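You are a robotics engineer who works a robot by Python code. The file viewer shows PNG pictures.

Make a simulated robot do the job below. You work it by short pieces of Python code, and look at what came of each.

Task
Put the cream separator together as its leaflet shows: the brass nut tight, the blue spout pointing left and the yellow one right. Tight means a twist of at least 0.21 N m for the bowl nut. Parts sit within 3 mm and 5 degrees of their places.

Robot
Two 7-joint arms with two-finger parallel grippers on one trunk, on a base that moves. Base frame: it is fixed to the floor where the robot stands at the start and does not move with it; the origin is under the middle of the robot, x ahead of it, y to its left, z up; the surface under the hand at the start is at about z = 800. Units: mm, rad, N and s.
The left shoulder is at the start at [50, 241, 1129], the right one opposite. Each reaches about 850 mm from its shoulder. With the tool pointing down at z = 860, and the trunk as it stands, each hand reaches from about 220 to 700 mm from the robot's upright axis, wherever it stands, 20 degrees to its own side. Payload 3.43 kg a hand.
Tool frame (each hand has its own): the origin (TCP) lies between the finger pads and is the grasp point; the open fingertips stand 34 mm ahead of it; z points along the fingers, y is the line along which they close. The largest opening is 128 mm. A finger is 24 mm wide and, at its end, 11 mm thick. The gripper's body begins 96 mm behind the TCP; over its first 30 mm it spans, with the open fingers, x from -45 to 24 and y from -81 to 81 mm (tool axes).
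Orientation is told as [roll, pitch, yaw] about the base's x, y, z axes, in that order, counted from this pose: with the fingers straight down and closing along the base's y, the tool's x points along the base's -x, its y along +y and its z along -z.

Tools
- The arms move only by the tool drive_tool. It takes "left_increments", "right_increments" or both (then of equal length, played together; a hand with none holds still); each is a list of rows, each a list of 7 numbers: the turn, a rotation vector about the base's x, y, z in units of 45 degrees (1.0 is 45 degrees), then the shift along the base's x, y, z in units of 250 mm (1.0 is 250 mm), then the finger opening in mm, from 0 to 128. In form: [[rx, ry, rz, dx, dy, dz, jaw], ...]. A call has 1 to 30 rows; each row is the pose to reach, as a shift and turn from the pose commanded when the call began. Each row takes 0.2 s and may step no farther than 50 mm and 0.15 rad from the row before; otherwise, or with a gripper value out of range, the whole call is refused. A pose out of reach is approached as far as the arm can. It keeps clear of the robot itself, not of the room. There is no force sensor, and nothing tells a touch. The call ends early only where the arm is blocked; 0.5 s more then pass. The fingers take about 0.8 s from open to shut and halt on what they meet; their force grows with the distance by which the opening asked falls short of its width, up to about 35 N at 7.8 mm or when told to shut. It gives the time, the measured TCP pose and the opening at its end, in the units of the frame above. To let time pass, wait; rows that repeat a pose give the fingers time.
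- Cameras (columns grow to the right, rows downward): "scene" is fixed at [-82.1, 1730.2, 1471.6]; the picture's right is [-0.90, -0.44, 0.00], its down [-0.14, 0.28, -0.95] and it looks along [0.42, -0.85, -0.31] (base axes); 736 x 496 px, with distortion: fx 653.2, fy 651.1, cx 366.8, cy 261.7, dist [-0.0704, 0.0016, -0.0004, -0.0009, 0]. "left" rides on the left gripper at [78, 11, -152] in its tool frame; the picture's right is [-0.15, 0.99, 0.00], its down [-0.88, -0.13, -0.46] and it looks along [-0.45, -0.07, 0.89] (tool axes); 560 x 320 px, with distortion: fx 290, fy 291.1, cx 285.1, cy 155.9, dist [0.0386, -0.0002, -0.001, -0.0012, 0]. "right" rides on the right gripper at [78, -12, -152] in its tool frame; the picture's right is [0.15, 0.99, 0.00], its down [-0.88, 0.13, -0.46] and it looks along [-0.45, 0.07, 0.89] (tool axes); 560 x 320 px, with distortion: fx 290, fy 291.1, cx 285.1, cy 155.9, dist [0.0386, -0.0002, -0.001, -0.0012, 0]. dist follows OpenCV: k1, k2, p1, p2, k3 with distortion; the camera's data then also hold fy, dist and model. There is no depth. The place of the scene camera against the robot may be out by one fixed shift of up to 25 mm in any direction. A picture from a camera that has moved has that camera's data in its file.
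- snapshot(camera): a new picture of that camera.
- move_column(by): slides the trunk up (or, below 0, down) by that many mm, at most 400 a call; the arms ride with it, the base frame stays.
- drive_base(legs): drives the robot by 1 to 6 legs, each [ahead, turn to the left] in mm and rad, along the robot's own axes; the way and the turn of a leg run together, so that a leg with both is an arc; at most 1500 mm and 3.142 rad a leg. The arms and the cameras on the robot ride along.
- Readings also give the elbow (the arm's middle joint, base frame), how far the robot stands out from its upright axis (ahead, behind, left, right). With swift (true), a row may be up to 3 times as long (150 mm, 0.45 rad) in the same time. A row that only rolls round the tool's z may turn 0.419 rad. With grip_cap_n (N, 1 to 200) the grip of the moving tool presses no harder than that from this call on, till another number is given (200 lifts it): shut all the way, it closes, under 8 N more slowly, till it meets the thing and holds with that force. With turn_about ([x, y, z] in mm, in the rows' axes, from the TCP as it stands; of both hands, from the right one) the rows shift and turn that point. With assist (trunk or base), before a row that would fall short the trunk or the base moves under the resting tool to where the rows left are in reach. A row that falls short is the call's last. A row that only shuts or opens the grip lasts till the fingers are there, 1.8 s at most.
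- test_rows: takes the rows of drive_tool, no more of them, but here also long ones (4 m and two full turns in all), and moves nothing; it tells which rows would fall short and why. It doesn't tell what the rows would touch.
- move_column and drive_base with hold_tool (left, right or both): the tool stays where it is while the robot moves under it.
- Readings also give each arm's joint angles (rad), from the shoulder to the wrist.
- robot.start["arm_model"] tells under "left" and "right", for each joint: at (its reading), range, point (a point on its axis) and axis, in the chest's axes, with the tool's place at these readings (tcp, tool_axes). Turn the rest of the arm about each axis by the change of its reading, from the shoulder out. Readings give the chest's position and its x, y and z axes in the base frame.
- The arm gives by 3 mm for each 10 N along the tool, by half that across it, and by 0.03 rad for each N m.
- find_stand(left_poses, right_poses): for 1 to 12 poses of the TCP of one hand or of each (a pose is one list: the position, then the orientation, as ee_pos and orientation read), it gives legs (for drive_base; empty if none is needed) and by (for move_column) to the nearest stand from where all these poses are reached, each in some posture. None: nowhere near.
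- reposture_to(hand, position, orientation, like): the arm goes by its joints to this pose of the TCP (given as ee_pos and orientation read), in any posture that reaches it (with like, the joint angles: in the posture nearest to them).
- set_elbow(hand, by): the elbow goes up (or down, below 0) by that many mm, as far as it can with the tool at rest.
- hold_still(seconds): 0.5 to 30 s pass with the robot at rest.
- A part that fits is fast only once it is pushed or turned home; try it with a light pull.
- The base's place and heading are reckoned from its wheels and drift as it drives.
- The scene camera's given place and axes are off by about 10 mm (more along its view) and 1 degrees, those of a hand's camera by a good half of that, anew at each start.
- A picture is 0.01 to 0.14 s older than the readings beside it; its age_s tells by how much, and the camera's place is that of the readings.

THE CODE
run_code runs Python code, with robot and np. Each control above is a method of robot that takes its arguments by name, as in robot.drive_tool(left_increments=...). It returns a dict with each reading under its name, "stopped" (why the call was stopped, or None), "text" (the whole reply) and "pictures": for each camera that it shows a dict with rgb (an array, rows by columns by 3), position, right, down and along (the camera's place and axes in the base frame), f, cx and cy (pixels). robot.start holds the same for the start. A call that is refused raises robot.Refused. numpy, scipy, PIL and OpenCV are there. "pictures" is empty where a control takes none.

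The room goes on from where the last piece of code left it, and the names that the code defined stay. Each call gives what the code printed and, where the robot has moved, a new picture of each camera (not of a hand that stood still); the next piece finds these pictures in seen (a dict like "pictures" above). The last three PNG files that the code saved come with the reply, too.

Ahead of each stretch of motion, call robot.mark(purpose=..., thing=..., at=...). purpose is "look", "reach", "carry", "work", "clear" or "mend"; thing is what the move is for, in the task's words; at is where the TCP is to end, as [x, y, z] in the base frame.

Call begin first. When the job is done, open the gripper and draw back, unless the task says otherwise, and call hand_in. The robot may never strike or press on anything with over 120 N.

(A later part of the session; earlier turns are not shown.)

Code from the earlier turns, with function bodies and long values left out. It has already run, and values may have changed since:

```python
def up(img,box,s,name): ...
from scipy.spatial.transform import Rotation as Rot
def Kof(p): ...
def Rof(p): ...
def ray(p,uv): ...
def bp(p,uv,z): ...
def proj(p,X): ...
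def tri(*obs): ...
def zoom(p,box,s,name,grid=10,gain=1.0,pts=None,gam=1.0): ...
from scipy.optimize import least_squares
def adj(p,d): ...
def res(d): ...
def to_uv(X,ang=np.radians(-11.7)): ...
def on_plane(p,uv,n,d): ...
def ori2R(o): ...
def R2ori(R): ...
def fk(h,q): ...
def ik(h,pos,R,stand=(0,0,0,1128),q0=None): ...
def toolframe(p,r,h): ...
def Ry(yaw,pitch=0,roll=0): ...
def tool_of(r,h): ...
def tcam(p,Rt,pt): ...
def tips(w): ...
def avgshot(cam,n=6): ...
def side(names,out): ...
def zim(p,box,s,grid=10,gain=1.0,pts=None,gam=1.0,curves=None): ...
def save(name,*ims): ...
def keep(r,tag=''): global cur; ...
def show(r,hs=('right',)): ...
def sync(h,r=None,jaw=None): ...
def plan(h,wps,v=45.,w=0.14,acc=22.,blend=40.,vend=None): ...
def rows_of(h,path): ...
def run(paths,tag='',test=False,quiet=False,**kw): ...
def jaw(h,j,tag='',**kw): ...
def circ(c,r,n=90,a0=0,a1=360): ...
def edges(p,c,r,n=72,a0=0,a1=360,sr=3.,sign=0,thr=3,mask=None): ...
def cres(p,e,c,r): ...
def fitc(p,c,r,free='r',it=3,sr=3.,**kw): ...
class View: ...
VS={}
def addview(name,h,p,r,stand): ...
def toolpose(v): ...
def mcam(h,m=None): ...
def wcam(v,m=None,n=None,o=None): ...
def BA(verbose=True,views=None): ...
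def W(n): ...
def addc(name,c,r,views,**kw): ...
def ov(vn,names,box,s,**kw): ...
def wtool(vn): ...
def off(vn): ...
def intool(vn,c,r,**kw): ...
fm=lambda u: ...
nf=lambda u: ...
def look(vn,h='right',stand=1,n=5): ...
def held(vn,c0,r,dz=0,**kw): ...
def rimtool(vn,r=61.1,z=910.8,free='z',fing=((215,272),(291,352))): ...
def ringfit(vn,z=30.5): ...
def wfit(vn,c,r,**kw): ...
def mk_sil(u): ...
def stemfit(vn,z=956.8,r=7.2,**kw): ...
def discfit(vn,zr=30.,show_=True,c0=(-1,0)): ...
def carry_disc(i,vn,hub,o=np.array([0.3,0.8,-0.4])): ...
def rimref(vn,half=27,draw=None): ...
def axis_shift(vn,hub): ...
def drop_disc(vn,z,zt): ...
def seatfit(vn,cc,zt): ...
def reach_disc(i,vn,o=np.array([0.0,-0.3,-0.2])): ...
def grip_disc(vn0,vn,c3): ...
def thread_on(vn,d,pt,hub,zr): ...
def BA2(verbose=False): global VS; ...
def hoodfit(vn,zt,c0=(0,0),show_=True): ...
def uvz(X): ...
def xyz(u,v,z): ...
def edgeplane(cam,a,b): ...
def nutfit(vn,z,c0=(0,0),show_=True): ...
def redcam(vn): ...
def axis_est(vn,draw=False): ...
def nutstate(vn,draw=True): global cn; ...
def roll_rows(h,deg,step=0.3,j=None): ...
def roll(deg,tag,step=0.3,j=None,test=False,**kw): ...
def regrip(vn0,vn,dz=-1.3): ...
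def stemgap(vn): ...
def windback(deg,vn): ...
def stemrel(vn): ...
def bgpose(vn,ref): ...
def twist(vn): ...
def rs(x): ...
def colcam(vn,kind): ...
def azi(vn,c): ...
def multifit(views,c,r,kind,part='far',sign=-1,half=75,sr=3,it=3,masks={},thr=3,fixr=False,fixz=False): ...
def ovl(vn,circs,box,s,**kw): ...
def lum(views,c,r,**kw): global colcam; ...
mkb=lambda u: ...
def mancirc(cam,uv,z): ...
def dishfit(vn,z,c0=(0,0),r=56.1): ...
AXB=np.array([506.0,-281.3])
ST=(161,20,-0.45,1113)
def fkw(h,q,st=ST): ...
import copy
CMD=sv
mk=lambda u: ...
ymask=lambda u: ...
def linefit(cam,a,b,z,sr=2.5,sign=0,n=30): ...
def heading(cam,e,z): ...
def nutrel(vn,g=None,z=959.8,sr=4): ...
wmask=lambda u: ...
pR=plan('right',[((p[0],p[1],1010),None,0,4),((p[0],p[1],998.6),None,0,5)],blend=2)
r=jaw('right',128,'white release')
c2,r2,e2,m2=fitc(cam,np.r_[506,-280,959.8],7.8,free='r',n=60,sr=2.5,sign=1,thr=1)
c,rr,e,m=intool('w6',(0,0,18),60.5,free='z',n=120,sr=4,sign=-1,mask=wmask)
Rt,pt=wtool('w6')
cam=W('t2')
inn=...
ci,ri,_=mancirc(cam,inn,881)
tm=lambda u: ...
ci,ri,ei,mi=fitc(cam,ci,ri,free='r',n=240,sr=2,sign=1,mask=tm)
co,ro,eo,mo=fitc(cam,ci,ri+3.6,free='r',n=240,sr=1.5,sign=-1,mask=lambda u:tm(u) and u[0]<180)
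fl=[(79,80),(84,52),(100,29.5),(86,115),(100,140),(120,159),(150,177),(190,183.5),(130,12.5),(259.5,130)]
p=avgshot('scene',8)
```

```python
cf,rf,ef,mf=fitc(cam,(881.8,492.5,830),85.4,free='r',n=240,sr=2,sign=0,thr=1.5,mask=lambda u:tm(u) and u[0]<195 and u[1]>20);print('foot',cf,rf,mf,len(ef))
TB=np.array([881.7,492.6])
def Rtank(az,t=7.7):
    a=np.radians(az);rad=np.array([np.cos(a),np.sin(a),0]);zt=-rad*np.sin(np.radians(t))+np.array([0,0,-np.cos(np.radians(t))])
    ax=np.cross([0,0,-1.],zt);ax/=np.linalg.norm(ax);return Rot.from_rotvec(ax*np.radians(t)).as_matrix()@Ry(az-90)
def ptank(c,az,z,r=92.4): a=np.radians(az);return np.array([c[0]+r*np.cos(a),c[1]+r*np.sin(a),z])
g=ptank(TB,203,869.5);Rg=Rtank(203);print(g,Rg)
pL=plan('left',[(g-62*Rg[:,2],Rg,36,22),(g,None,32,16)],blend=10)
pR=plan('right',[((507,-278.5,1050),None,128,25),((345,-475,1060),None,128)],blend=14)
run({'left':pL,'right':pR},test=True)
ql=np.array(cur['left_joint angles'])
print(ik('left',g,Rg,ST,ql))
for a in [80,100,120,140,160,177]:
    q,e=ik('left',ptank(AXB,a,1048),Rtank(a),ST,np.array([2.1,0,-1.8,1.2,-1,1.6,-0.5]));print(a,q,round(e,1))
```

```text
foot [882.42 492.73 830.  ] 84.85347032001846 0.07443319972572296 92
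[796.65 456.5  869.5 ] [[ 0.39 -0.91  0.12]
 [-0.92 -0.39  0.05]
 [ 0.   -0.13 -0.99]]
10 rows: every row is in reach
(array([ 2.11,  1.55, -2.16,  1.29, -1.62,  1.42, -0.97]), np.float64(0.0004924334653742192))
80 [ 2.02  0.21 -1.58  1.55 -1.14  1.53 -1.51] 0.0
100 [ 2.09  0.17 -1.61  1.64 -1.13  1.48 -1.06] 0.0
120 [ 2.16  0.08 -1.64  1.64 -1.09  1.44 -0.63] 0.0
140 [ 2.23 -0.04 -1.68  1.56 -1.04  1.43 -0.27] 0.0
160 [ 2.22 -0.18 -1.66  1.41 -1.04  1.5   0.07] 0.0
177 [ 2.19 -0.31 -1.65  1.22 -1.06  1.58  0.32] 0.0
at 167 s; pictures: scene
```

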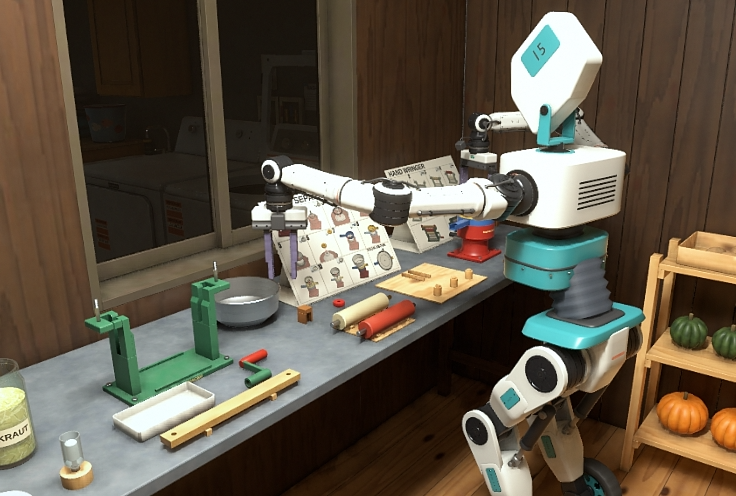

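```python
TT=8.2
g=ptank(TB,203,869.5,92.3);Rg=Rtank(203,TT)
pL=plan('left',[(g-62*Rg[:,2],Rg,36,22),(g,None,30,16)],blend=10)
robot.mark(purpose='reach',thing='tank',at=[float(round(x)) for x in g])
r=run({'left':pL,'right':pR},'tank down')
look('t3','left',2);cam=W('t3')
print(wtool('t3')[1],off('t3'))
pts=np.vstack([proj(cam,circ((*TB,881),92.2,120)),proj(cam,circ((*TB,830),85,120)),proj(cam,[*TB,808])])
save('a.png',zim(VS['t3'].p,(0,0,400,300),3,20,gam=0.9,pts=pts))
```

```text
t 169.3 stopped None base [160.0, 15.4, -0.448] chest [160.4, 19.2, 1113.3]
left [797.9, 456.4, 871.7] [-0.144, -0.003, 1.968] 30.2 q [2.089, 1.553, -2.126, 1.306, -1.637, 1.421, -0.965] elb [468.1, 481.5, 1113.9]
right [344.9, -474.4, 1060.1] [-0.001, -0.002, -2.184] 128.3 q [2.227, 1.22, -1.752, 1.857, -1.223, 1.925, -0.73] elb [70.8, -517.9, 1186.5]
  meas-cmd left [ 1.16 -0.14  2.2 ] [0.0031, 0.0004, -0.0042]
  meas-cmd right [-0.1  0.6  0.1] [-0.0011, 0.002, -0.0023]
[797.94 455.97 871.59] (array([ 1.21, -0.57,  2.09]), array([ 0.,  0., -0.]))
at 169 s; pictures: scene, right, left, a.png
```

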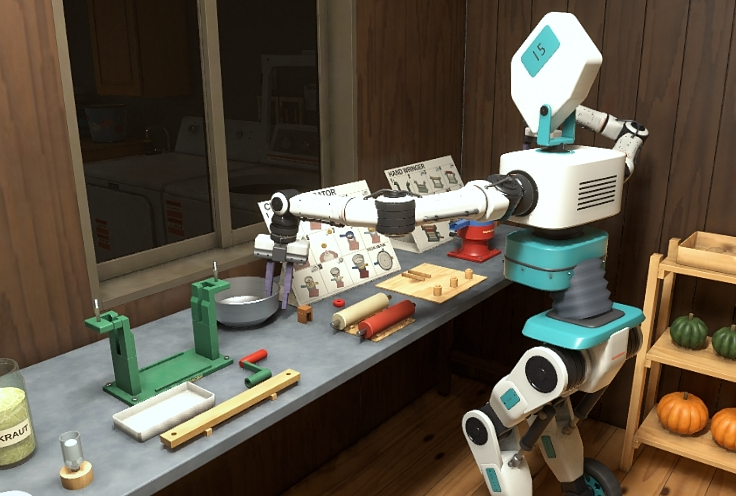

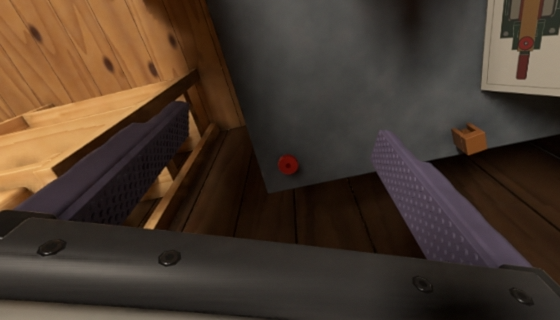

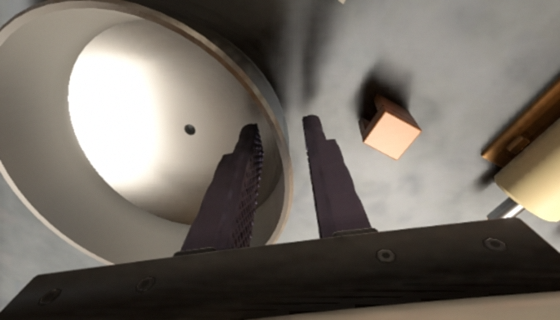

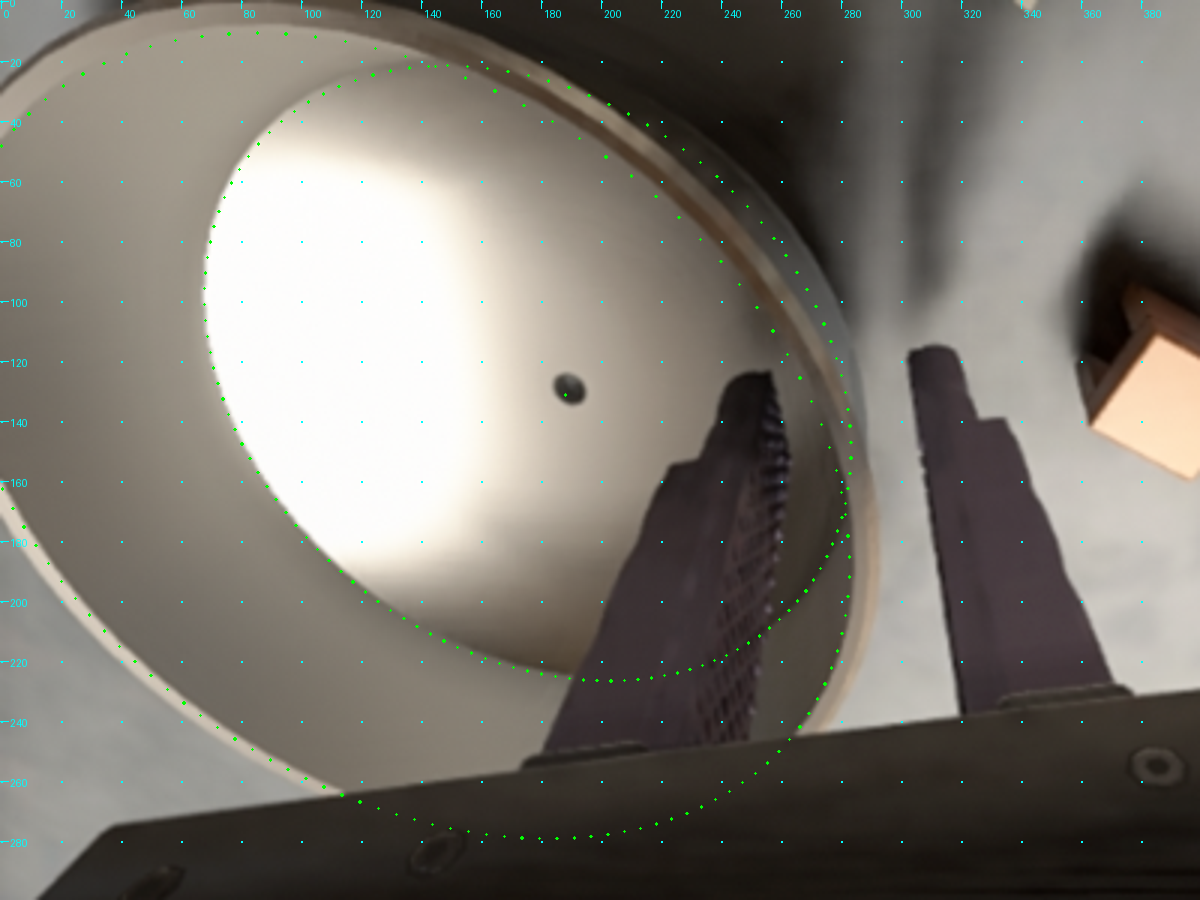

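```python
c3=W('t3');c2_=W('t2')
tm3=lambda u: u[1]<240 and not(u[1]>118 and 178<u[0]<266) or (u[0]<105)
ci3,ri3,ei3,mi3=fitc(c3,(*TB,881),92.2,free='r',n=300,sr=3,sign=1,thr=1.5,mask=lambda u:tm3(u) and (u[0]<130 or u[1]>150));print('inner',ci3,ri3,mi3,len(ei3))
co3,ro3,eo3,mo3=fitc(c3,ci3,95.6,free='r',n=300,sr=2,sign=0,thr=1.5,mask=lambda u:tm3(u) and u[1]>165);print('outer',co3,ro3,mo3,len(eo3))
cf3,rf3,ef3,mf3=fitc(c3,(*TB,830),85,free='r',n=240,sr=2.5,sign=0,thr=1.2,mask=lambda u:u[0]<186 and (u[1]>60 or u[0]<125));print('foot',cf3,rf3,mf3,len(ef3))
h2=(181,102.2);h3=(189.3,128.9)
def rs(x):
    c=x[:2];A=dict(c3);A['position']=c3['position']+[x[7],x[8],0]
    return np.concatenate([cres(c2_,ei,np.r_[c,x[2]],x[3]),cres(A,ei3,np.r_[c,x[2]],x[3]),cres(c2_,ef,np.r_[c,x[4]],x[5]),cres(A,ef3,np.r_[c,x[4]],x[5]),3*(proj(c2_,[*c,x[6]])[0]-h2),3*(proj(A,[*c,x[6]])[0]-h3),0.5*x[7:9]])
s=least_squares(rs,[*TB,881,92.2,830,85,808,0,0],loss='soft_l1',f_scale=.3);x=s.x;print(x,np.median(np.abs(s.fun)),'slope',np.degrees(np.arctan2(x[3]-x[5],x[2]-x[4])))
Rt,pt=wtool('t3');pt=pt+[x[7],x[8],0];d=pt[:2]-x[:2];print('TCP r',np.linalg.norm(d),'az',np.degrees(np.arctan2(d[1],d[0]))%360,'below rim',x[2]-pt[2],'wall mid r there',x[3]+1.6-(x[2]-pt[2])*(x[3]-x[5])/(x[2]-x[4]),np.degrees(R2ori(Rt)))
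save('a.png',zim(VS['t3'].p,(0,0,320,280),4,20,gam=0.9,pts=np.vstack([ei3,eo3,ef3])))
```

```text
inner [881.09 491.18 881.  ] 92.23436569305325 0.09938839667215538 101
outer [881.89 491.88 881.  ] 96.14924495955096 0.08586670147391362 71
foot [881.74 491.2  830.  ] 84.90888177725768 0.09886883014342615 108
[881.53 492.33 881.45  91.94 830.56  85.17 807.58   0.67   1.61] 0.11366413333550698 slope 7.571190827094606
TCP r 89.90341737294409 az 202.74292510497636 below rim 9.862966829784114 wall mid r there 92.22606452872047 [ -8.18  -0.16 112.75]
at 169 s; pictures: a.png
```

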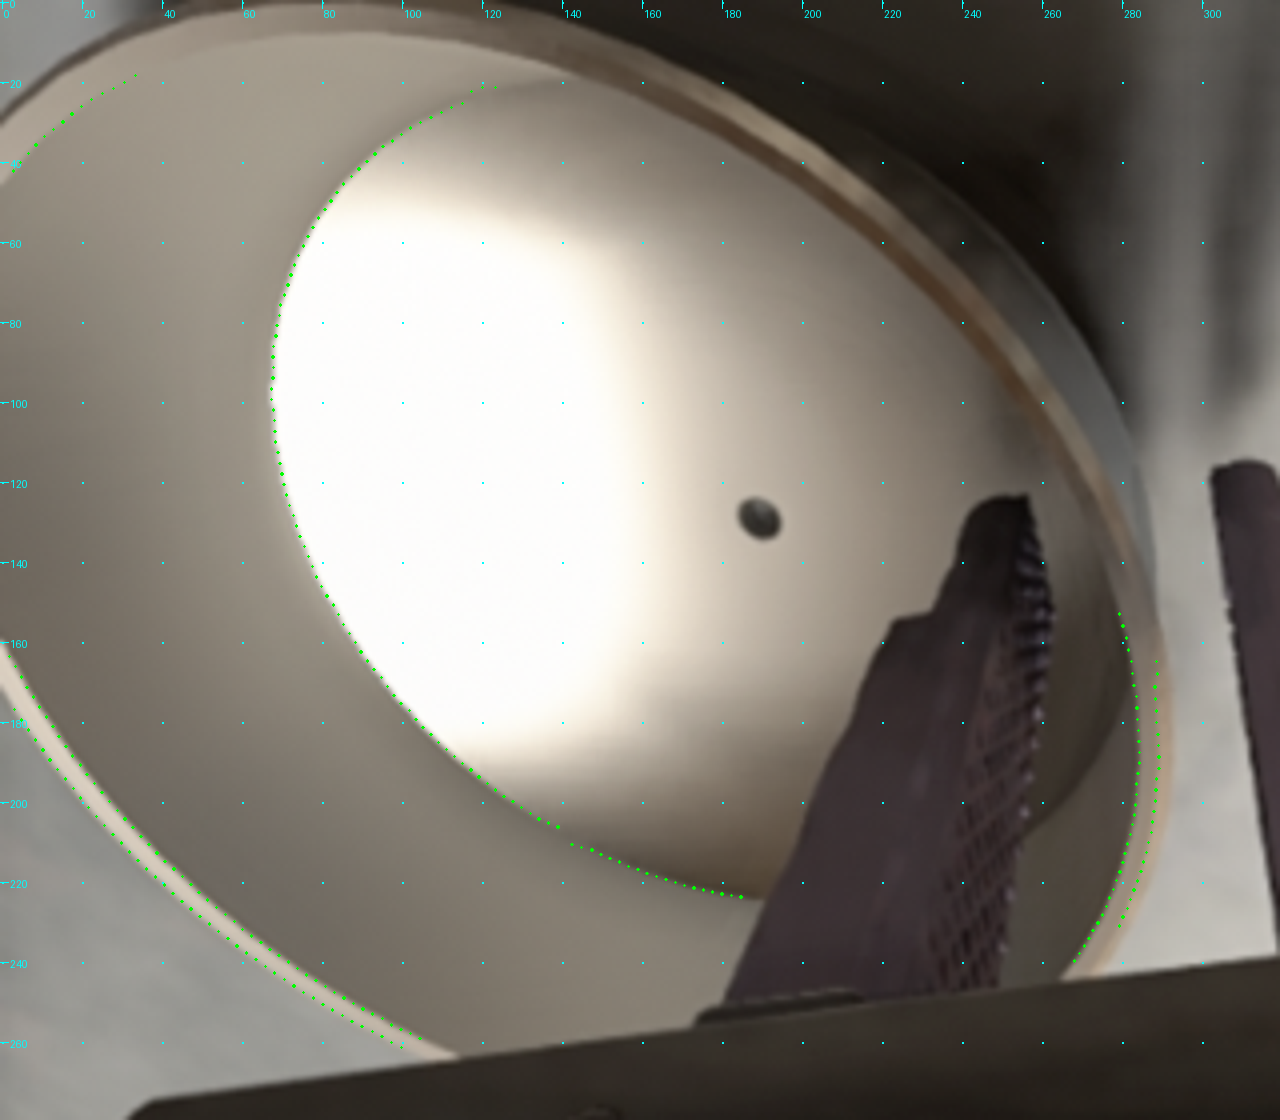

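```python
TK=dict(ri=91.95,H=50.9,rf=85.15,hole=73.9)
a=np.radians(203);p=CMD['left']['p']+1.9*np.array([np.cos(a),np.sin(a),0])+[0,0,-1.0];Rc=CMD['left']['R']
r=run({'left':[(p,Rc,22),(p,Rc,14),(p,Rc,0)]},'tank grip',grip_cap_n=200)
def tankfit(vn,x0=None,sr=3,draw=None,jm=(178,290)):
    """tank pose in tool: rim centre (3) + tilt (2); axis n points from the rim to the bottom"""
    v=VS[vn];cam=mcam('left');cam['rgb']=v.p['rgb']
    def local(x):
        R=Rot.from_rotvec([x[3],x[4],0]).as_matrix();q=dict(cam);q['position']=R.T@(cam['position']-x[:3])
        for k in ['right','down','along']: q[k]=R.T@np.array(cam[k])
        return q
    x=np.array(x0,float)
    m=lambda u:(u[1]<238 or u[0]<105) and not(u[1]>112 and jm[0]<u[0]<jm[1]+45)
    for it in range(3):
        q=local(x);s_=sr if it==0 else 1.8
        e1=edges(q,(0,0,0),TK['ri'],n=300,sr=s_,sign=1,thr=1.5,mask=lambda u:m(u) and u[0]<130)
        e3=edges(q,(0,0,0),TK['ri'],n=300,sr=s_,sign=0,thr=1.5,mask=lambda u:m(u) and u[0]>=130)
        e2=edges(q,(0,0,TK['H']),TK['rf'],n=240,sr=s_,sign=0,thr=1.2,mask=lambda u:u[0]<186 and (u[1]>60 or u[0]<125))
        hp=proj(q,[0,0,TK['hole']])[0];img=cam['rgb'].astype(float).mean(2);x0_,y0_=int(round(hp[0])),int(round(hp[1]))
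        eh=edges(q,(0,0,TK['hole']),4.6,n=24,sr=s_,sign=0,thr=2)
        def rs(x):
            q=local(x);return np.concatenate([cres(q,e1,np.zeros(3),TK['ri']),0.5*cres(q,e3,np.zeros(3),TK['ri']),cres(q,e2,np.array([0,0,TK['H']]),TK['rf']),cres(q,eh,np.array([0,0,TK['hole']]),x[5])])
        s=least_squares(rs,np.r_[x[:5],4.6],loss='soft_l1',f_scale=.3);x=s.x[:5]
    n=Rot.from_rotvec([x[3],x[4],0]).as_matrix()[:,2];Rt,pt=wtool(vn);nw=Rt@n;bot=pt+Rt@(x[:3]+n*78.4)
    print(vn,'rim in tool',x[:3],'tilt deg',np.degrees(x[3:]),'res',round(np.median(np.abs(s.fun)),2),[len(e) for e in (e1,e3,e2,eh)],'rh',round(s.x[5],2),'| world rim',pt+Rt@x[:3],'bottom',bot,'lean deg',np.degrees(nw[:2]))
    if draw: save(draw,zim(v.p,(0,0,330,280),4,20,gam=0.9,pts=np.vstack([e1,e2,e3,eh])))
    return x,bot,nw
Rt,pt=wtool('t3');c0=Rt.T@(np.array([x[0]-x[7],x[1]-x[8],x[2]])-pt);n0=Rt.T@[0,0,-1.];xt0=np.r_[c0,-n0[1],n0[0]];print(xt0)
xt3,_,_=tankfit('t3',xt0,jm=(178,225))
look('t4','left',2)
xt4,_,_=tankfit('t4',xt3+[0,-2,-1,0,0],sr=4,draw='a.png')
```

```text
t 170.1 stopped None base [160.0, 15.4, -0.448] chest [160.5, 19.3, 1113.3]
left [796.5, 456.2, 869.4] [-0.144, -0.003, 1.968] 2.7 q [2.087, 1.559, -2.126, 1.314, -1.639, 1.419, -0.96] elb [468.5, 482.5, 1114.3]
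  meas-cmd left [1.51 0.41 0.9 ] [0.0031, 0.0004, -0.0042]
[ -0.01 -90.39   3.03  -0.14   0.  ]
t3 rim in tool [ -0.23 -90.41   3.1 ] tilt deg [-8.12  0.31] res 0.08 [64, 81, 108, 24] rh 4.63 | world rim [880.8  490.93 881.38] bottom [880.95 490.78 802.98] lean deg [ 0.11 -0.11]
t4 rim in tool [ -1.54 -91.11   1.29] tilt deg [-7.49 -0.41] res 0.18 [48, 28, 92, 18] rh 4.45 | world rim [879.52 491.69 881.22] bottom [880.   492.76 802.83] lean deg [0.35 0.78]
at 170 s; pictures: scene, left, a.png
```

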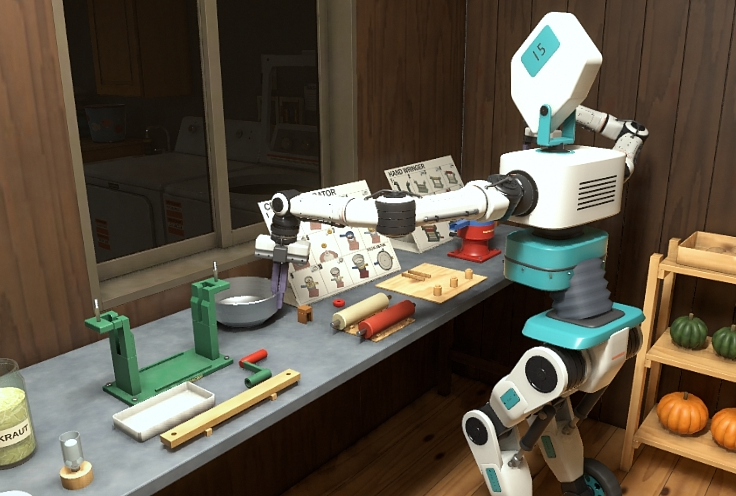

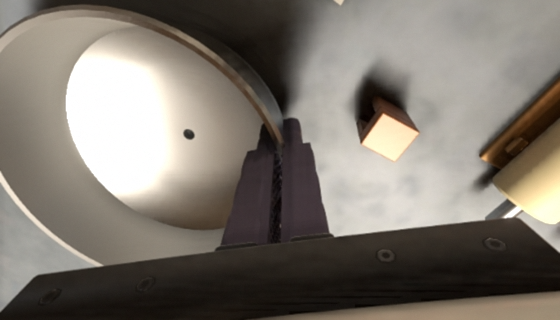

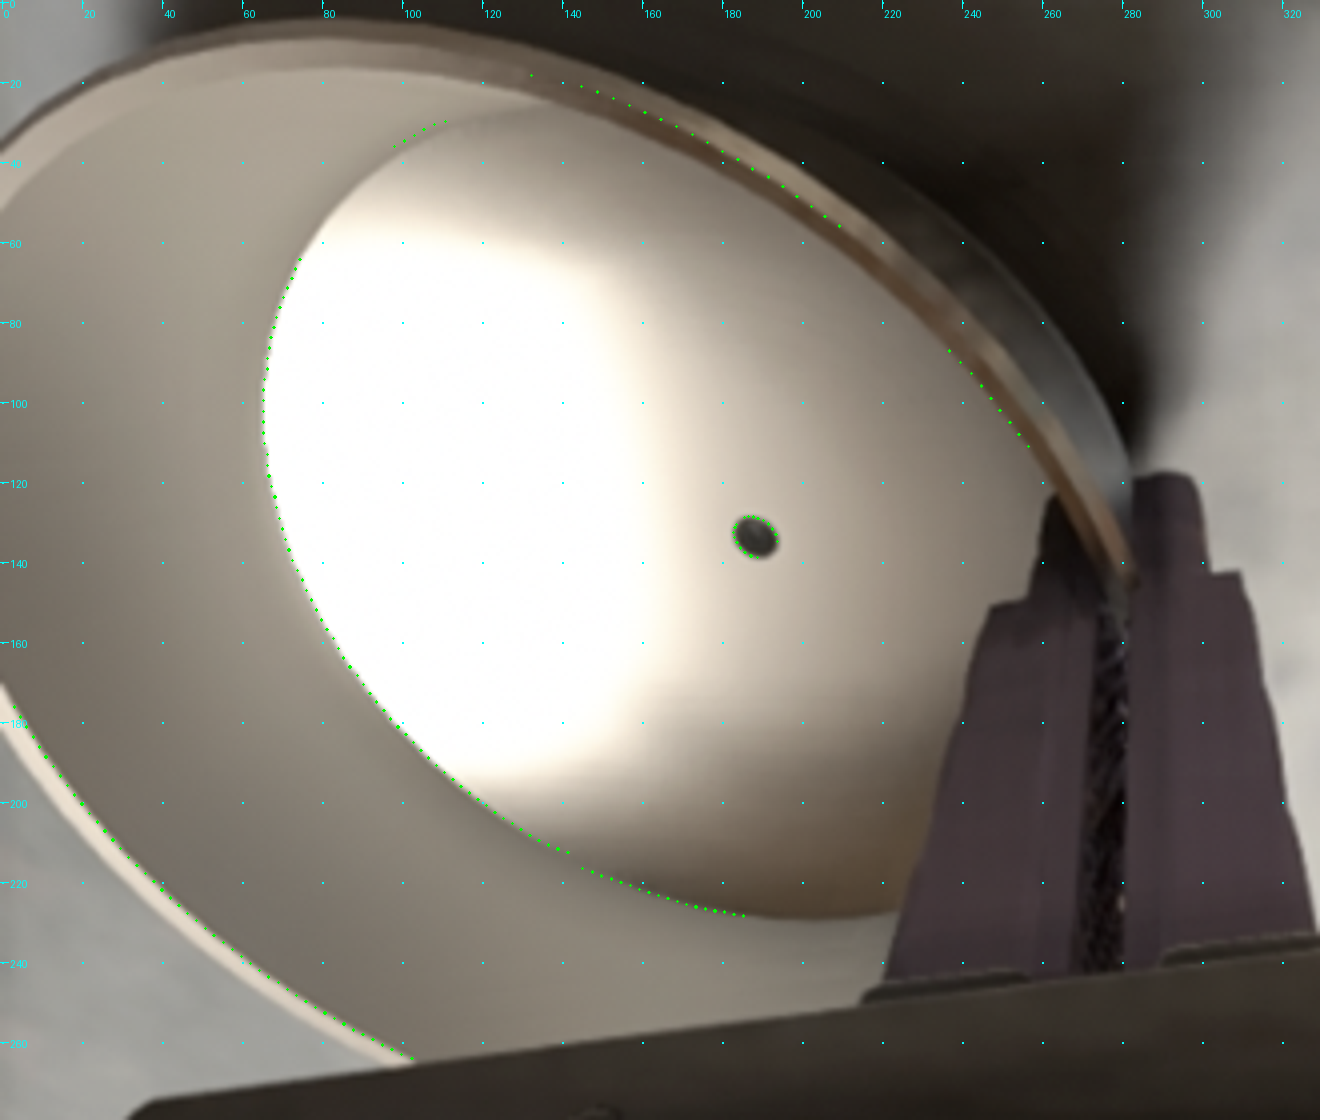

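```python
def tankfit(vn,x0=None,sr=3,draw=None,jm=(215,290),nearsign=-1):
    v=VS[vn];cam=mcam('left');cam['rgb']=v.p['rgb']
    def local(x):
        R=Rot.from_rotvec([x[3],x[4],0]).as_matrix();q=dict(cam);q['position']=R.T@(cam['position']-x[:3])
        for k in ['right','down','along']: q[k]=R.T@np.array(cam[k])
        return q
    x=np.array(x0,float)
    for it in range(4):
        q=local(x);s_=sr if it<2 else 1.8
        e1=edges(q,(0,0,0),TK['ri'],n=300,sr=s_,sign=0 if it>=2 else 1,thr=1.5,mask=lambda u:u[0]<105 and u[1]>150 and u[1]<262)
        e3=edges(q,(0,0,0),TK['ri'],n=300,sr=s_,sign=nearsign,thr=1.5,mask=lambda u:u[1]<108 and u[0]>=55)
        e2=edges(q,(0,0,TK['H']),TK['rf'],n=240,sr=s_,sign=0,thr=1.2,mask=lambda u:u[0]<jm[0] and (u[1]>60 or u[0]<120))
        eh=edges(q,(0,0,TK['hole']),4.6,n=24,sr=s_,sign=1,thr=2)
        def rs(x):
            q=local(x);return np.concatenate([cres(q,e1,np.zeros(3),TK['ri']),cres(q,e3,np.zeros(3),TK['ri']),cres(q,e2,np.array([0,0,TK['H']]),TK['rf']),cres(q,eh,np.array([0,0,TK['hole']]),x[5])])
        s=least_squares(rs,np.r_[x[:5],4.6],loss='soft_l1',f_scale=.3);x=s.x[:5]
    n=Rot.from_rotvec([x[3],x[4],0]).as_matrix()[:,2];Rt,pt=wtool(vn);nw=Rt@n;bot=pt+Rt@(x[:3]+n*78.4)
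    print(vn,'rim in tool',x[:3],'tilt deg',np.degrees(x[3:]),'res',round(np.median(np.abs(s.fun)),2),[len(e) for e in (e1,e3,e2,eh)],'rh',round(s.x[5],2),'| world rim',pt+Rt@x[:3],'bottom',bot,'lean deg',np.degrees(nw[:2]))
    if draw: save(draw,zim(v.p,(0,0,330,280),4,20,gam=0.9,pts=np.vstack([e1,e2,e3,eh])))
    return x,bot,nw
xt3,_,_=tankfit('t3',xt0,jm=(180,))
xt4,_,_=tankfit('t4',xt3+[-2,-1,-1,0,0],sr=4,draw='a.png')
# carry: tank bottom must pass above 981+; TCP is 66.4 above the bottom
A_=120
pe=ptank(AXB,A_,1075,92.3)
pL=plan('left',[(p+[-4,-2,90],None,0,28),((610,400,1060),Rtank(185,TT),0),((500,100,1078),Rtank(150,TT),0),(pe,Rtank(A_,TT),0)],v=38,w=0.11,acc=14,blend=[50,120,120])
print(len(pL))
for q_,R,j in pL:
    c=q_+R@xt4[:3];print(np.round(q_),'tank',np.round(c),'uv',np.round(uvz(c))[:2],'cam',np.round(uvz(q_+R@[78,11,-152])))
if len(pL)<=30: run({'left':pL},test=True)
```

```text
t3 rim in tool [ -0.19 -90.45   3.13] tilt deg [-8.13  0.27] res 0.1 [50, 57, 103, 24] rh 4.63 | world rim [880.85 490.91 881.35] bottom [880.98 490.8  802.95] lean deg [ 0.09 -0.08]
t4 rim in tool [ -3.85 -90.95   1.1 ] tilt deg [-7.47  0.61] res 0.1 [46, 56, 119, 24] rh 4.67 | world rim [878.46 493.75 881.39] bottom [879.49 493.55 803.  ] lean deg [ 0.76 -0.15]
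28
[795. 456. 875.] tank [876. 494. 887.] uv [753. 667.] cam [ 700.  530. 1024.]
[794. 455. 895.] tank [875. 494. 907.] uv [752. 666.] cam [ 699.  529. 1044.]
[792. 454. 922.] tank [873. 493. 934.] uv [751. 665.] cam [ 697.  528. 1071.]
[784. 452. 947.] tank [865. 490. 959.] uv [743. 661.] cam [ 690.  523. 1096.]
[767. 447. 969.] tank [849. 485. 981.] uv [729. 652.] cam [ 674.  515. 1118.]
[740. 439. 987.] tank [824. 470. 999.] uv [707. 632.] cam [ 642.  500. 1136.]
[ 709.  429. 1005.] tank [ 795.  456. 1017.] uv [681. 612.] cam [ 609.  484. 1154.]
[ 678.  418. 1022.] tank [ 765.  441. 1034.] uv [656. 591.] cam [ 577.  467. 1171.]
[ 649.  402. 1037.] tank [ 737.  420. 1049.] uv [633. 565.] cam [ 548.  444. 1186.]
[ 623.  379. 1049.] tank [ 712.  392. 1061.] uv [614. 533.] cam [ 523.  417. 1198.]
[ 600.  351. 1058.] tank [ 690.  357. 1070.] uv [600. 494.] cam [ 500.  385. 1207.]
[ 582.  319. 1064.] tank [ 672.  318. 1076.] uv [591. 452.] cam [ 482.  352. 1213.]
[ 568.  286. 1067.] tank [ 658.  276. 1079.] uv [585. 408.] cam [ 468.  318. 1216.]
[ 555.  251. 1069.] tank [ 644.  235. 1081.] uv [581. 365.] cam [ 457.  284. 1218.]
[ 543.  216. 1071.] tank [ 630.  195. 1083.] uv [575. 323.] cam [ 447.  250. 1220.]
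[ 531.  182. 1073.] tank [ 616.  154. 1085.] uv [570. 280.] cam [ 437.  217. 1222.]
[ 519.  147. 1074.] tank [ 603.  113. 1086.] uv [566. 236.] cam [ 428.  183. 1223.]
[ 510.  111. 1076.] tank [ 590.   71. 1088.] uv [562. 193.] cam [ 421.  150. 1225.]
[ 501.   75. 1076.] tank [ 579.   30. 1088.] uv [560. 151.] cam [ 416.  117. 1225.]
[ 494.   39. 1077.] tank [ 569.  -11. 1089.] uv [558. 109.] cam [ 413.   84. 1226.]
[ 487.    3. 1077.] tank [ 559.  -52. 1089.] uv [558.  67.] cam [ 411.   51. 1226.]
[ 482.  -33. 1077.] tank [ 551.  -92. 1089.] uv [558.  25.] cam [ 410.   19. 1226.]
[ 477.  -70. 1076.] tank [ 542. -133. 1088.] uv [558. -17.] cam [ 410.  -14. 1225.]
[ 472. -106. 1076.] tank [ 533. -174. 1088.] uv [557. -58.] cam [ 410.  -46. 1225.]
[ 468. -143. 1076.] tank [ 524. -214. 1087.] uv [557. -99.] cam [ 411.  -78. 1224.]
[ 463. -175. 1075.] tank [ 515. -249. 1087.] uv [ 556. -136.] cam [ 411. -106. 1224.]
[ 461. -195. 1075.] tank [ 510. -270. 1087.] uv [ 555. -158.] cam [ 412. -123. 1224.]
[ 460. -201. 1075.] tank [ 508. -278. 1087.] uv [ 555. -165.] cam [ 412. -129. 1224.]
28 rows: left hand would fall short: row 23, 24, 25, 26, 27, 28 (row 23: joint 2 at its end (1 is at the shoulder); short by 31.0 mm and 0.052 rad; another posture of the arm reaches the last pose; with assist the robot looks for a place from which the rows are in reach)
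at 170 s; pictures: scene, a.png
```

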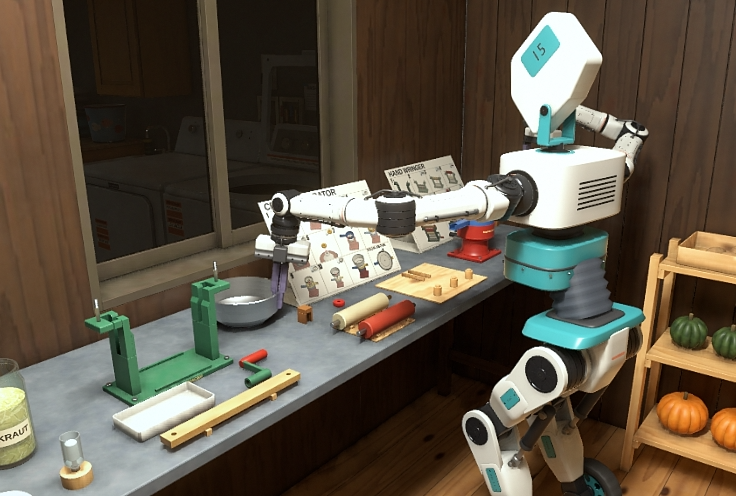

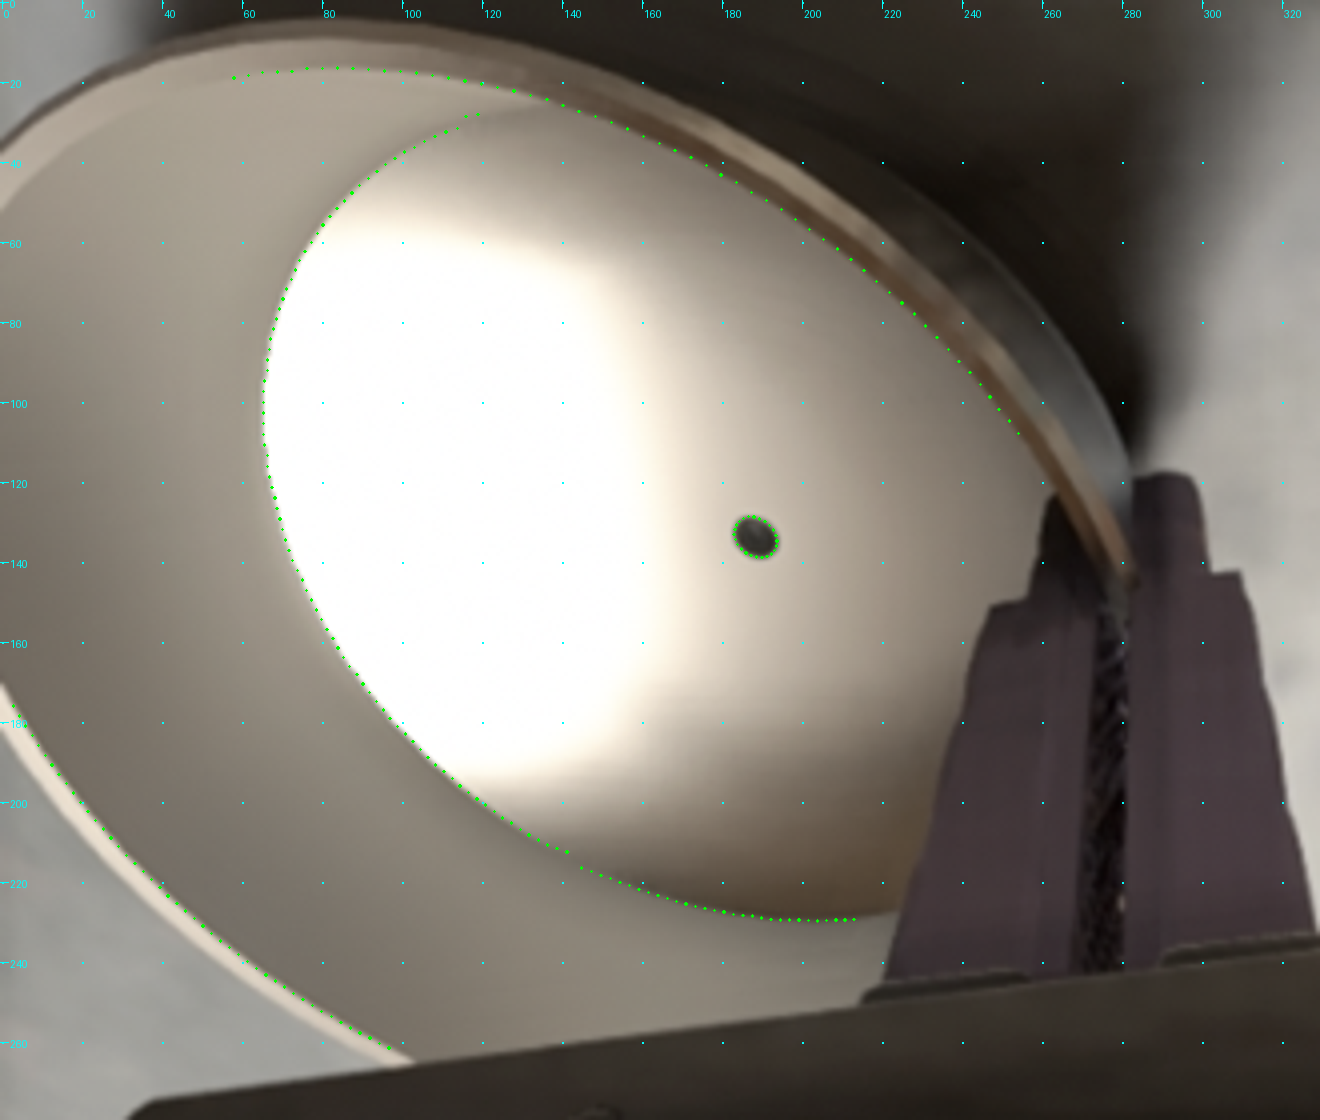

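```python
def carry(var):
    z1,w2,a2,w3,a3,Ae=var
    pe=ptank(AXB,Ae,1075,92.3)
    return plan('left',[(p+[-4,-2,z1],None,0,30),(w2,Rtank(a2,TT),0),(w3,Rtank(a3,TT),0),(pe,Rtank(Ae,TT),0)],v=40,w=0.12,acc=14,blend=[50,120,120])
def clear(pl):
    out=[]
    for q_,R,j in pl:
        c=uvz(q_+R@xt4[:3]);
        ul=lambda v,z:np.interp(v,[115,533],[655,684])+(min(z,1062)-803)*0.445
        d=1e3
        for z,r_ in [(c[2],96),(c[2]-51,89),(c[2]-78,58)]:
            if z>1075: continue
            v=np.clip(c[1],105,535);d=min(d,np.hypot(ul(v,z)-c[0],v-c[1])-r_)
        out.append(d)
    return round(min(out))
V=[(190,(660,370,1085),190,(540,90,1085),160,120),(200,(690,380,1110),200,(570,100,1100),170,120),(150,(660,380,1060),200,(560,100,1078),170,120),(230,(700,360,1140),200,(580,100,1120),170,120),(190,(660,370,1085),205,(560,90,1085),180,140),(120,(670,380,1020),215,(580,100,1070),190,140)]
for v_ in V:
    pl=carry(v_);print(v_,len(pl),'leaflet clearance',clear(pl))
    print('   ',robot.test_rows(left_increments=rows_of('left',pl if len(pl)<=30 else pl[::2]))['text'])
```

```text
(190, (660, 370, 1085), 190, (540, 90, 1085), 160, 120) 28 leaflet clearance 19
    left hand would fall short: row 9, 10, 11, 12, 13, 14, 15, 16, 17, 18, 19, 20 (row 9: joint 1, 6 at its end (1 is at the shoulder); short by 13.0 mm and 0.017 rad; another posture of the arm reaches the last pose; with assist the robot looks for a place from which the rows are in reach)
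(200, (690, 380, 1110), 200, (570, 100, 1100), 170, 120) 28 leaflet clearance 28
    left hand would fall short: row 10, 11, 12, 13, 14, 15, 16, 17, 18 (row 10: joint 1, 6 at its end (1 is at the shoulder); short by 36.0 mm and 0.017 rad; another posture of the arm reaches the last pose; with assist the robot looks for a place from which the rows are in reach)
(150, (660, 380, 1060), 200, (560, 100, 1078), 170, 120) 27 leaflet clearance 21
    left hand would fall short: row 22, 23, 24, 25, 26, 27 (row 22: joint 2 at its end (1 is at the shoulder); short by 26.0 mm and 0.07 rad; another posture of the arm reaches the last pose; with assist the robot looks for a place from which the rows are in reach)
(230, (700, 360, 1140), 200, (580, 100, 1120), 170, 120) 29 leaflet clearance 35
    left hand would fall short: row 11, 12, 13, 14, 15, 16, 17 (row 11: joint 1, 6 at its end (1 is at the shoulder); short by 20.0 mm and 0.0 rad; another posture of the arm reaches the last pose; with assist the robot looks for a place from which the rows are in reach)
(190, (660, 370, 1085), 205, (560, 90, 1085), 180, 140) 29 leaflet clearance 29
    left hand would fall short: row 9, 10, 11, 12, 13, 14, 15, 16, 17, 18, 19 (row 9: joint 1, 6 at its end (1 is at the shoulder); short by 8.0 mm and 0.0 rad; another posture of the arm reaches the last pose; with assist the robot looks for a place from which the rows are in reach)
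(120, (670, 380, 1020), 215, (580, 100, 1070), 190, 140) 26 leaflet clearance 21
    left hand would fall short: row 20, 21, 22, 23, 24, 25, 26 (row 20: joint 2 at its end (1 is at the shoulder); short by 24.0 mm and 0.07 rad; another posture of the arm reaches the last pose; with assist the robot looks for a place from which the rows are in reach)
at 170 s; pictures: scene
```

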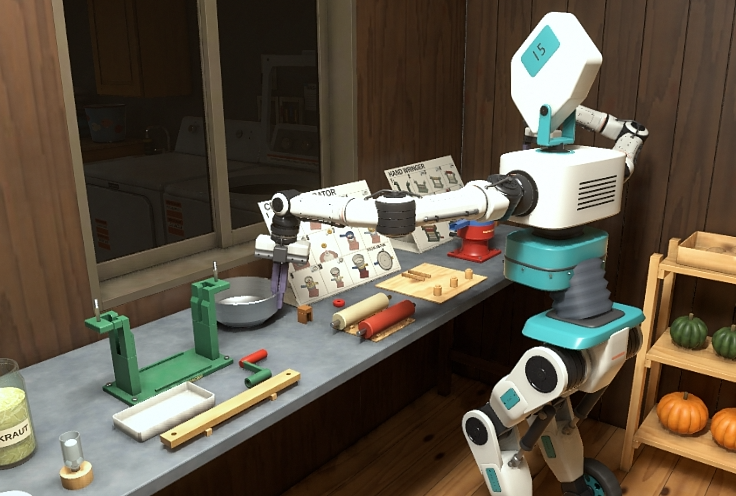

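```python
def carry2(var,dz=110):
    w1,a1,w2,a2,w3,a3,Ae=var
    pe=ptank(AXB,Ae,1075,92.3);o=np.array([0,0,dz])
    return plan('left',[(np.array(w1)-o,Rtank(a1,TT),0,30),(np.array(w2)-o,Rtank(a2,TT),0),(np.array(w3)-o,Rtank(a3,TT),0),(pe-o,Rtank(Ae,TT),0)],v=40,w=0.12,acc=14,blend=[50,120,120])
V=[((750,450,1010),203,(640,370,1050),195,(540,90,1078),160,120),
   ((750,450,1010),203,(650,370,1060),205,(550,90,1078),170,120),
   ((750,450,1000),203,(640,370,1020),195,(540,90,1060),160,120),
   ((760,450,1030),203,(650,370,1080),195,(540,90,1080),160,120),
   ((750,450,1010),203,(640,370,1050),195,(540,90,1078),170,140),
   ((750,450,1010),203,(640,370,1050),185,(540,90,1078),140,85)]
for v_ in V:
    pl=carry2(v_);print(v_,len(pl),'leaflet clearance',clear([(a+[0,0,110],b,c) for a,b,c in pl]))
    print('   ',robot.test_rows(left_increments=rows_of('left',pl if len(pl)<=30 else pl[::2]))['text'])
print(cur['trunk travel left (down, up)'])
```

```text
((750, 450, 1010), 203, (640, 370, 1050), 195, (540, 90, 1078), 160, 120) 23 leaflet clearance 27
    every row is in reach
((750, 450, 1010), 203, (650, 370, 1060), 205, (550, 90, 1078), 170, 120) 23 leaflet clearance 29
    every row is in reach
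((750, 450, 1000), 203, (640, 370, 1020), 195, (540, 90, 1060), 160, 120) 23 leaflet clearance 21
    every row is in reach
((760, 450, 1030), 203, (650, 370, 1080), 195, (540, 90, 1080), 160, 120) 24 leaflet clearance 28
    every row is in reach
((750, 450, 1010), 203, (640, 370, 1050), 195, (540, 90, 1078), 170, 140) 24 leaflet clearance 27
    every row is in reach
((750, 450, 1010), 203, (640, 370, 1050), 185, (540, 90, 1078), 140, 85) 24 leaflet clearance 20
    every row is in reach
[-285.0, 116.0]
at 170 s; pictures: scene
```

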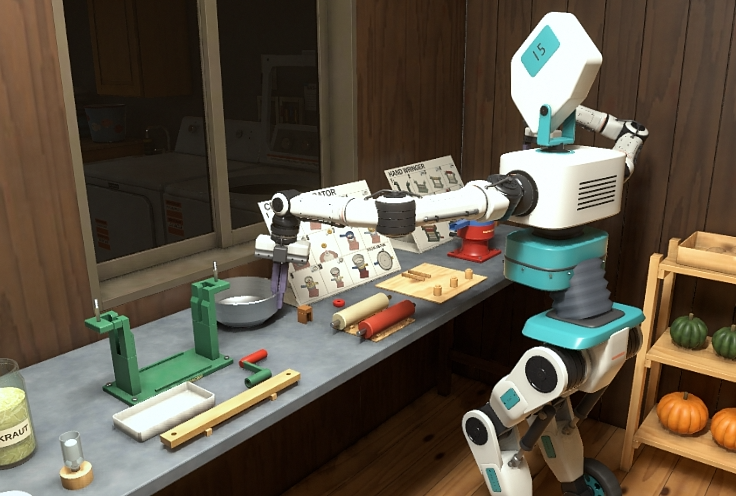

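```python
robot.mark(purpose='carry',thing='tank',at=[460,-201,1045])
def column(by):
    old={h:np.array(cur[h+'_ee_pos']) for h in ('left','right')}
    r=keep(robot.move_column(by=by),'column');show(r,('left','right'))
    for h in ('left','right'):
        print(h,'moved',np.array(r[h+'_ee_pos'])-old[h]);CMD[h]['p']=CMD[h]['p']+[0,0,by]
    r['cmd']=copy.deepcopy(CMD);return r
r=column(20)
look('t5','left',2)
xt5,_,_=tankfit('t5',xt4,sr=5,draw='a.png')
```

```text
t 171.0 stopped None base [160.0, 15.3, -0.448] chest [161.7, 19.2, 1131.6]
left [796.5, 454.8, 890.7] [-0.136, -0.004, 1.97] 2.6 q [2.077, 1.555, -2.115, 1.311, -1.635, 1.426, -0.963] elb [468.1, 484.4, 1132.9]
right [346.2, -474.0, 1079.4] [-0.001, -0.002, -2.184] 128.3 q [2.258, 1.215, -1.789, 1.855, -1.215, 1.915, -0.731] elb [68.3, -520.6, 1208.5]
left moved [ 0.  -1.4 21.3]
right moved [ 1.   0.1 19.5]
t5 rim in tool [ -3.68 -90.97   1.16] tilt deg [-7.51  0.57] res 0.1 [46, 56, 119, 24] rh 4.6 | world rim [877.94 493.8  902.29] bottom [878.6  493.62 823.89] lean deg [ 0.48 -0.13]
at 171 s; pictures: scene, right, left, a.png
```

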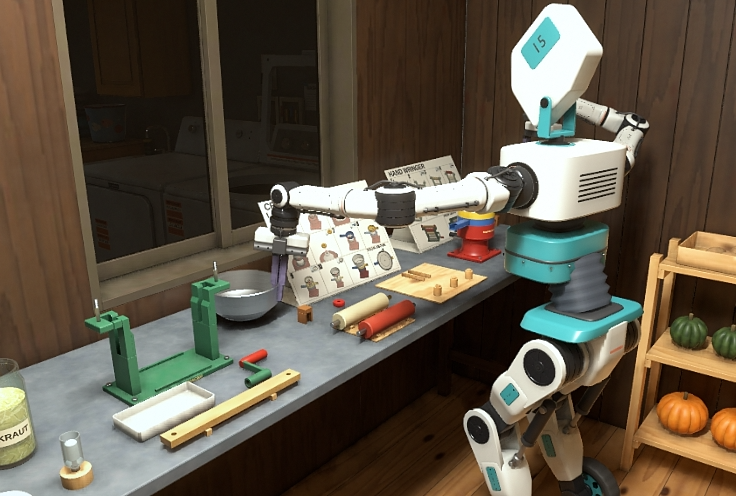

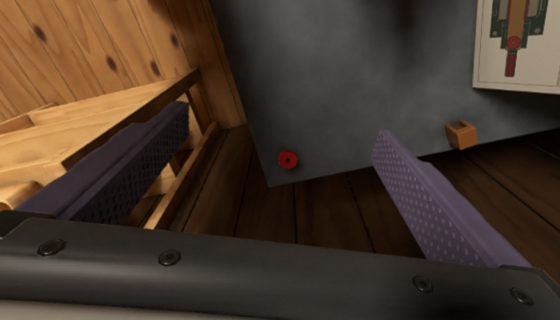

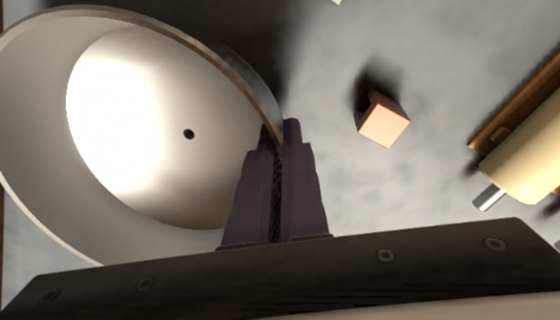

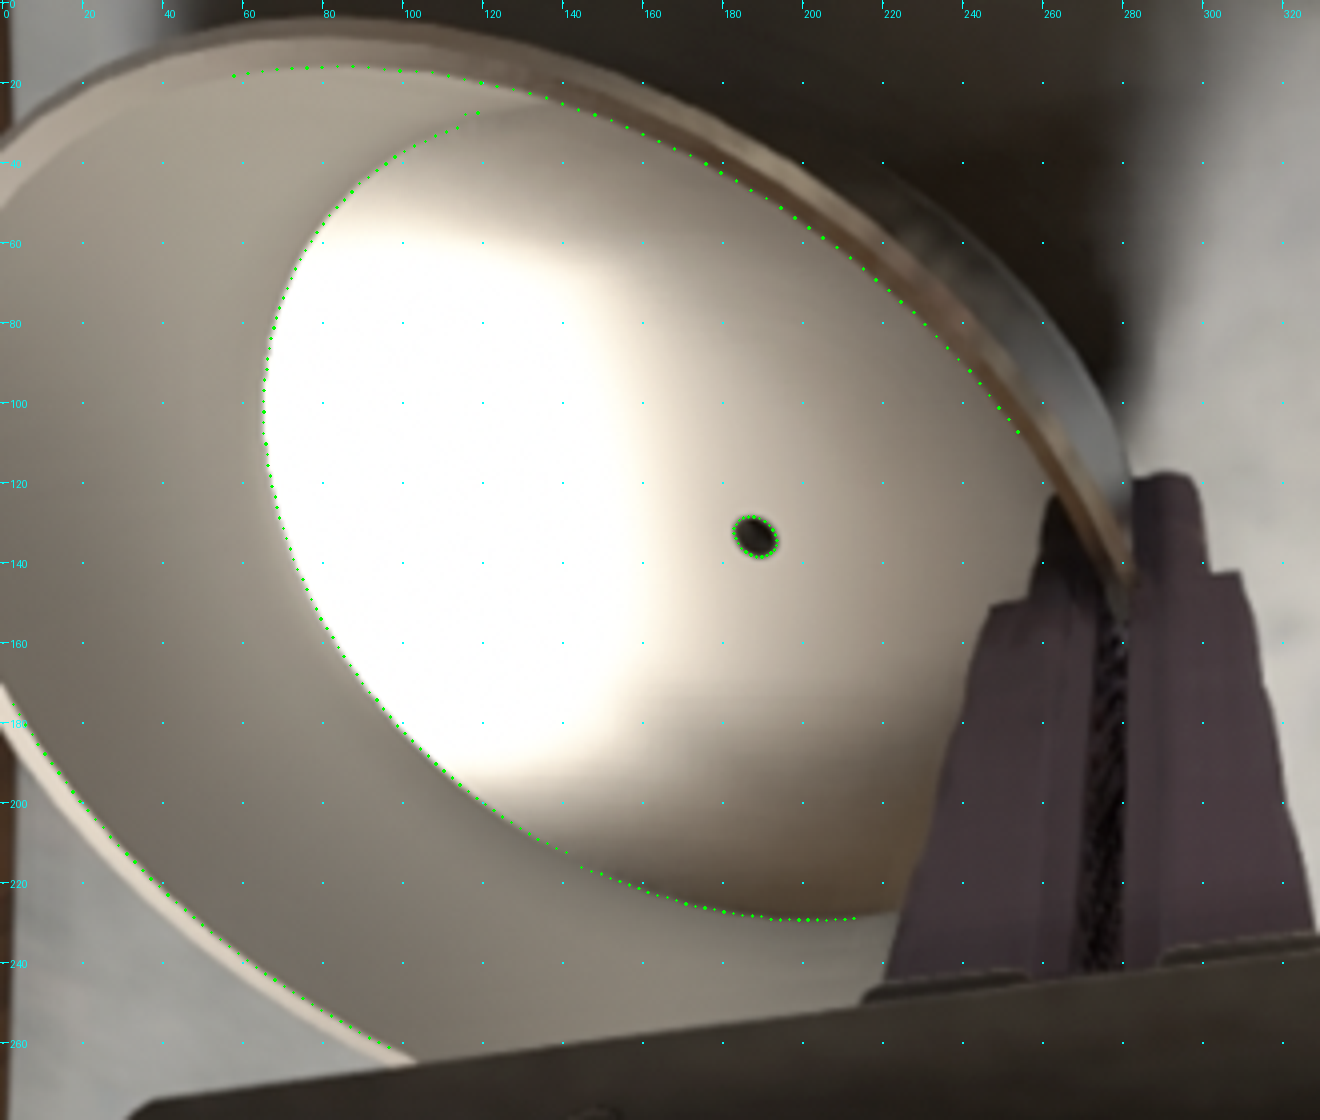

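```python
r=column(88)
look('t6','left',2)
xt6,_,_=tankfit('t6',xt5,sr=3)
p_=avgshot('scene',8);save('a.png',zim(p_,(435,185,520,268),11,10,gam=0.8))
print(CMD['left']['p'],cur['trunk travel left (down, up)'])
```

```text
t 172.6 stopped None base [160.0, 15.4, -0.448] chest [162.6, 19.9, 1221.7]
left [796.8, 455.4, 977.5] [-0.14, -0.002, 1.968] 2.6 q [2.07, 1.557, -2.11, 1.312, -1.635, 1.421, -0.962] elb [468.3, 482.7, 1222.7]
right [345.2, -474.5, 1167.2] [-0.001, -0.002, -2.184] 128.3 q [2.26, 1.216, -1.796, 1.857, -1.216, 1.909, -0.735] elb [67.4, -517.6, 1295.6]
left moved [ 0.3  0.6 86.8]
right moved [-1.  -0.5 87.8]
t6 rim in tool [ -3.65 -90.96   1.17] tilt deg [-7.51  0.58] res 0.11 [46, 56, 120, 24] rh 4.73 | world rim [878.31 494.03 988.62] bottom [879.17 493.67 910.22] lean deg [ 0.62 -0.26]
[794.99 455.79 976.5 ] [-393.0, 8.0]
at 173 s; pictures: scene, right, left, a.png
```

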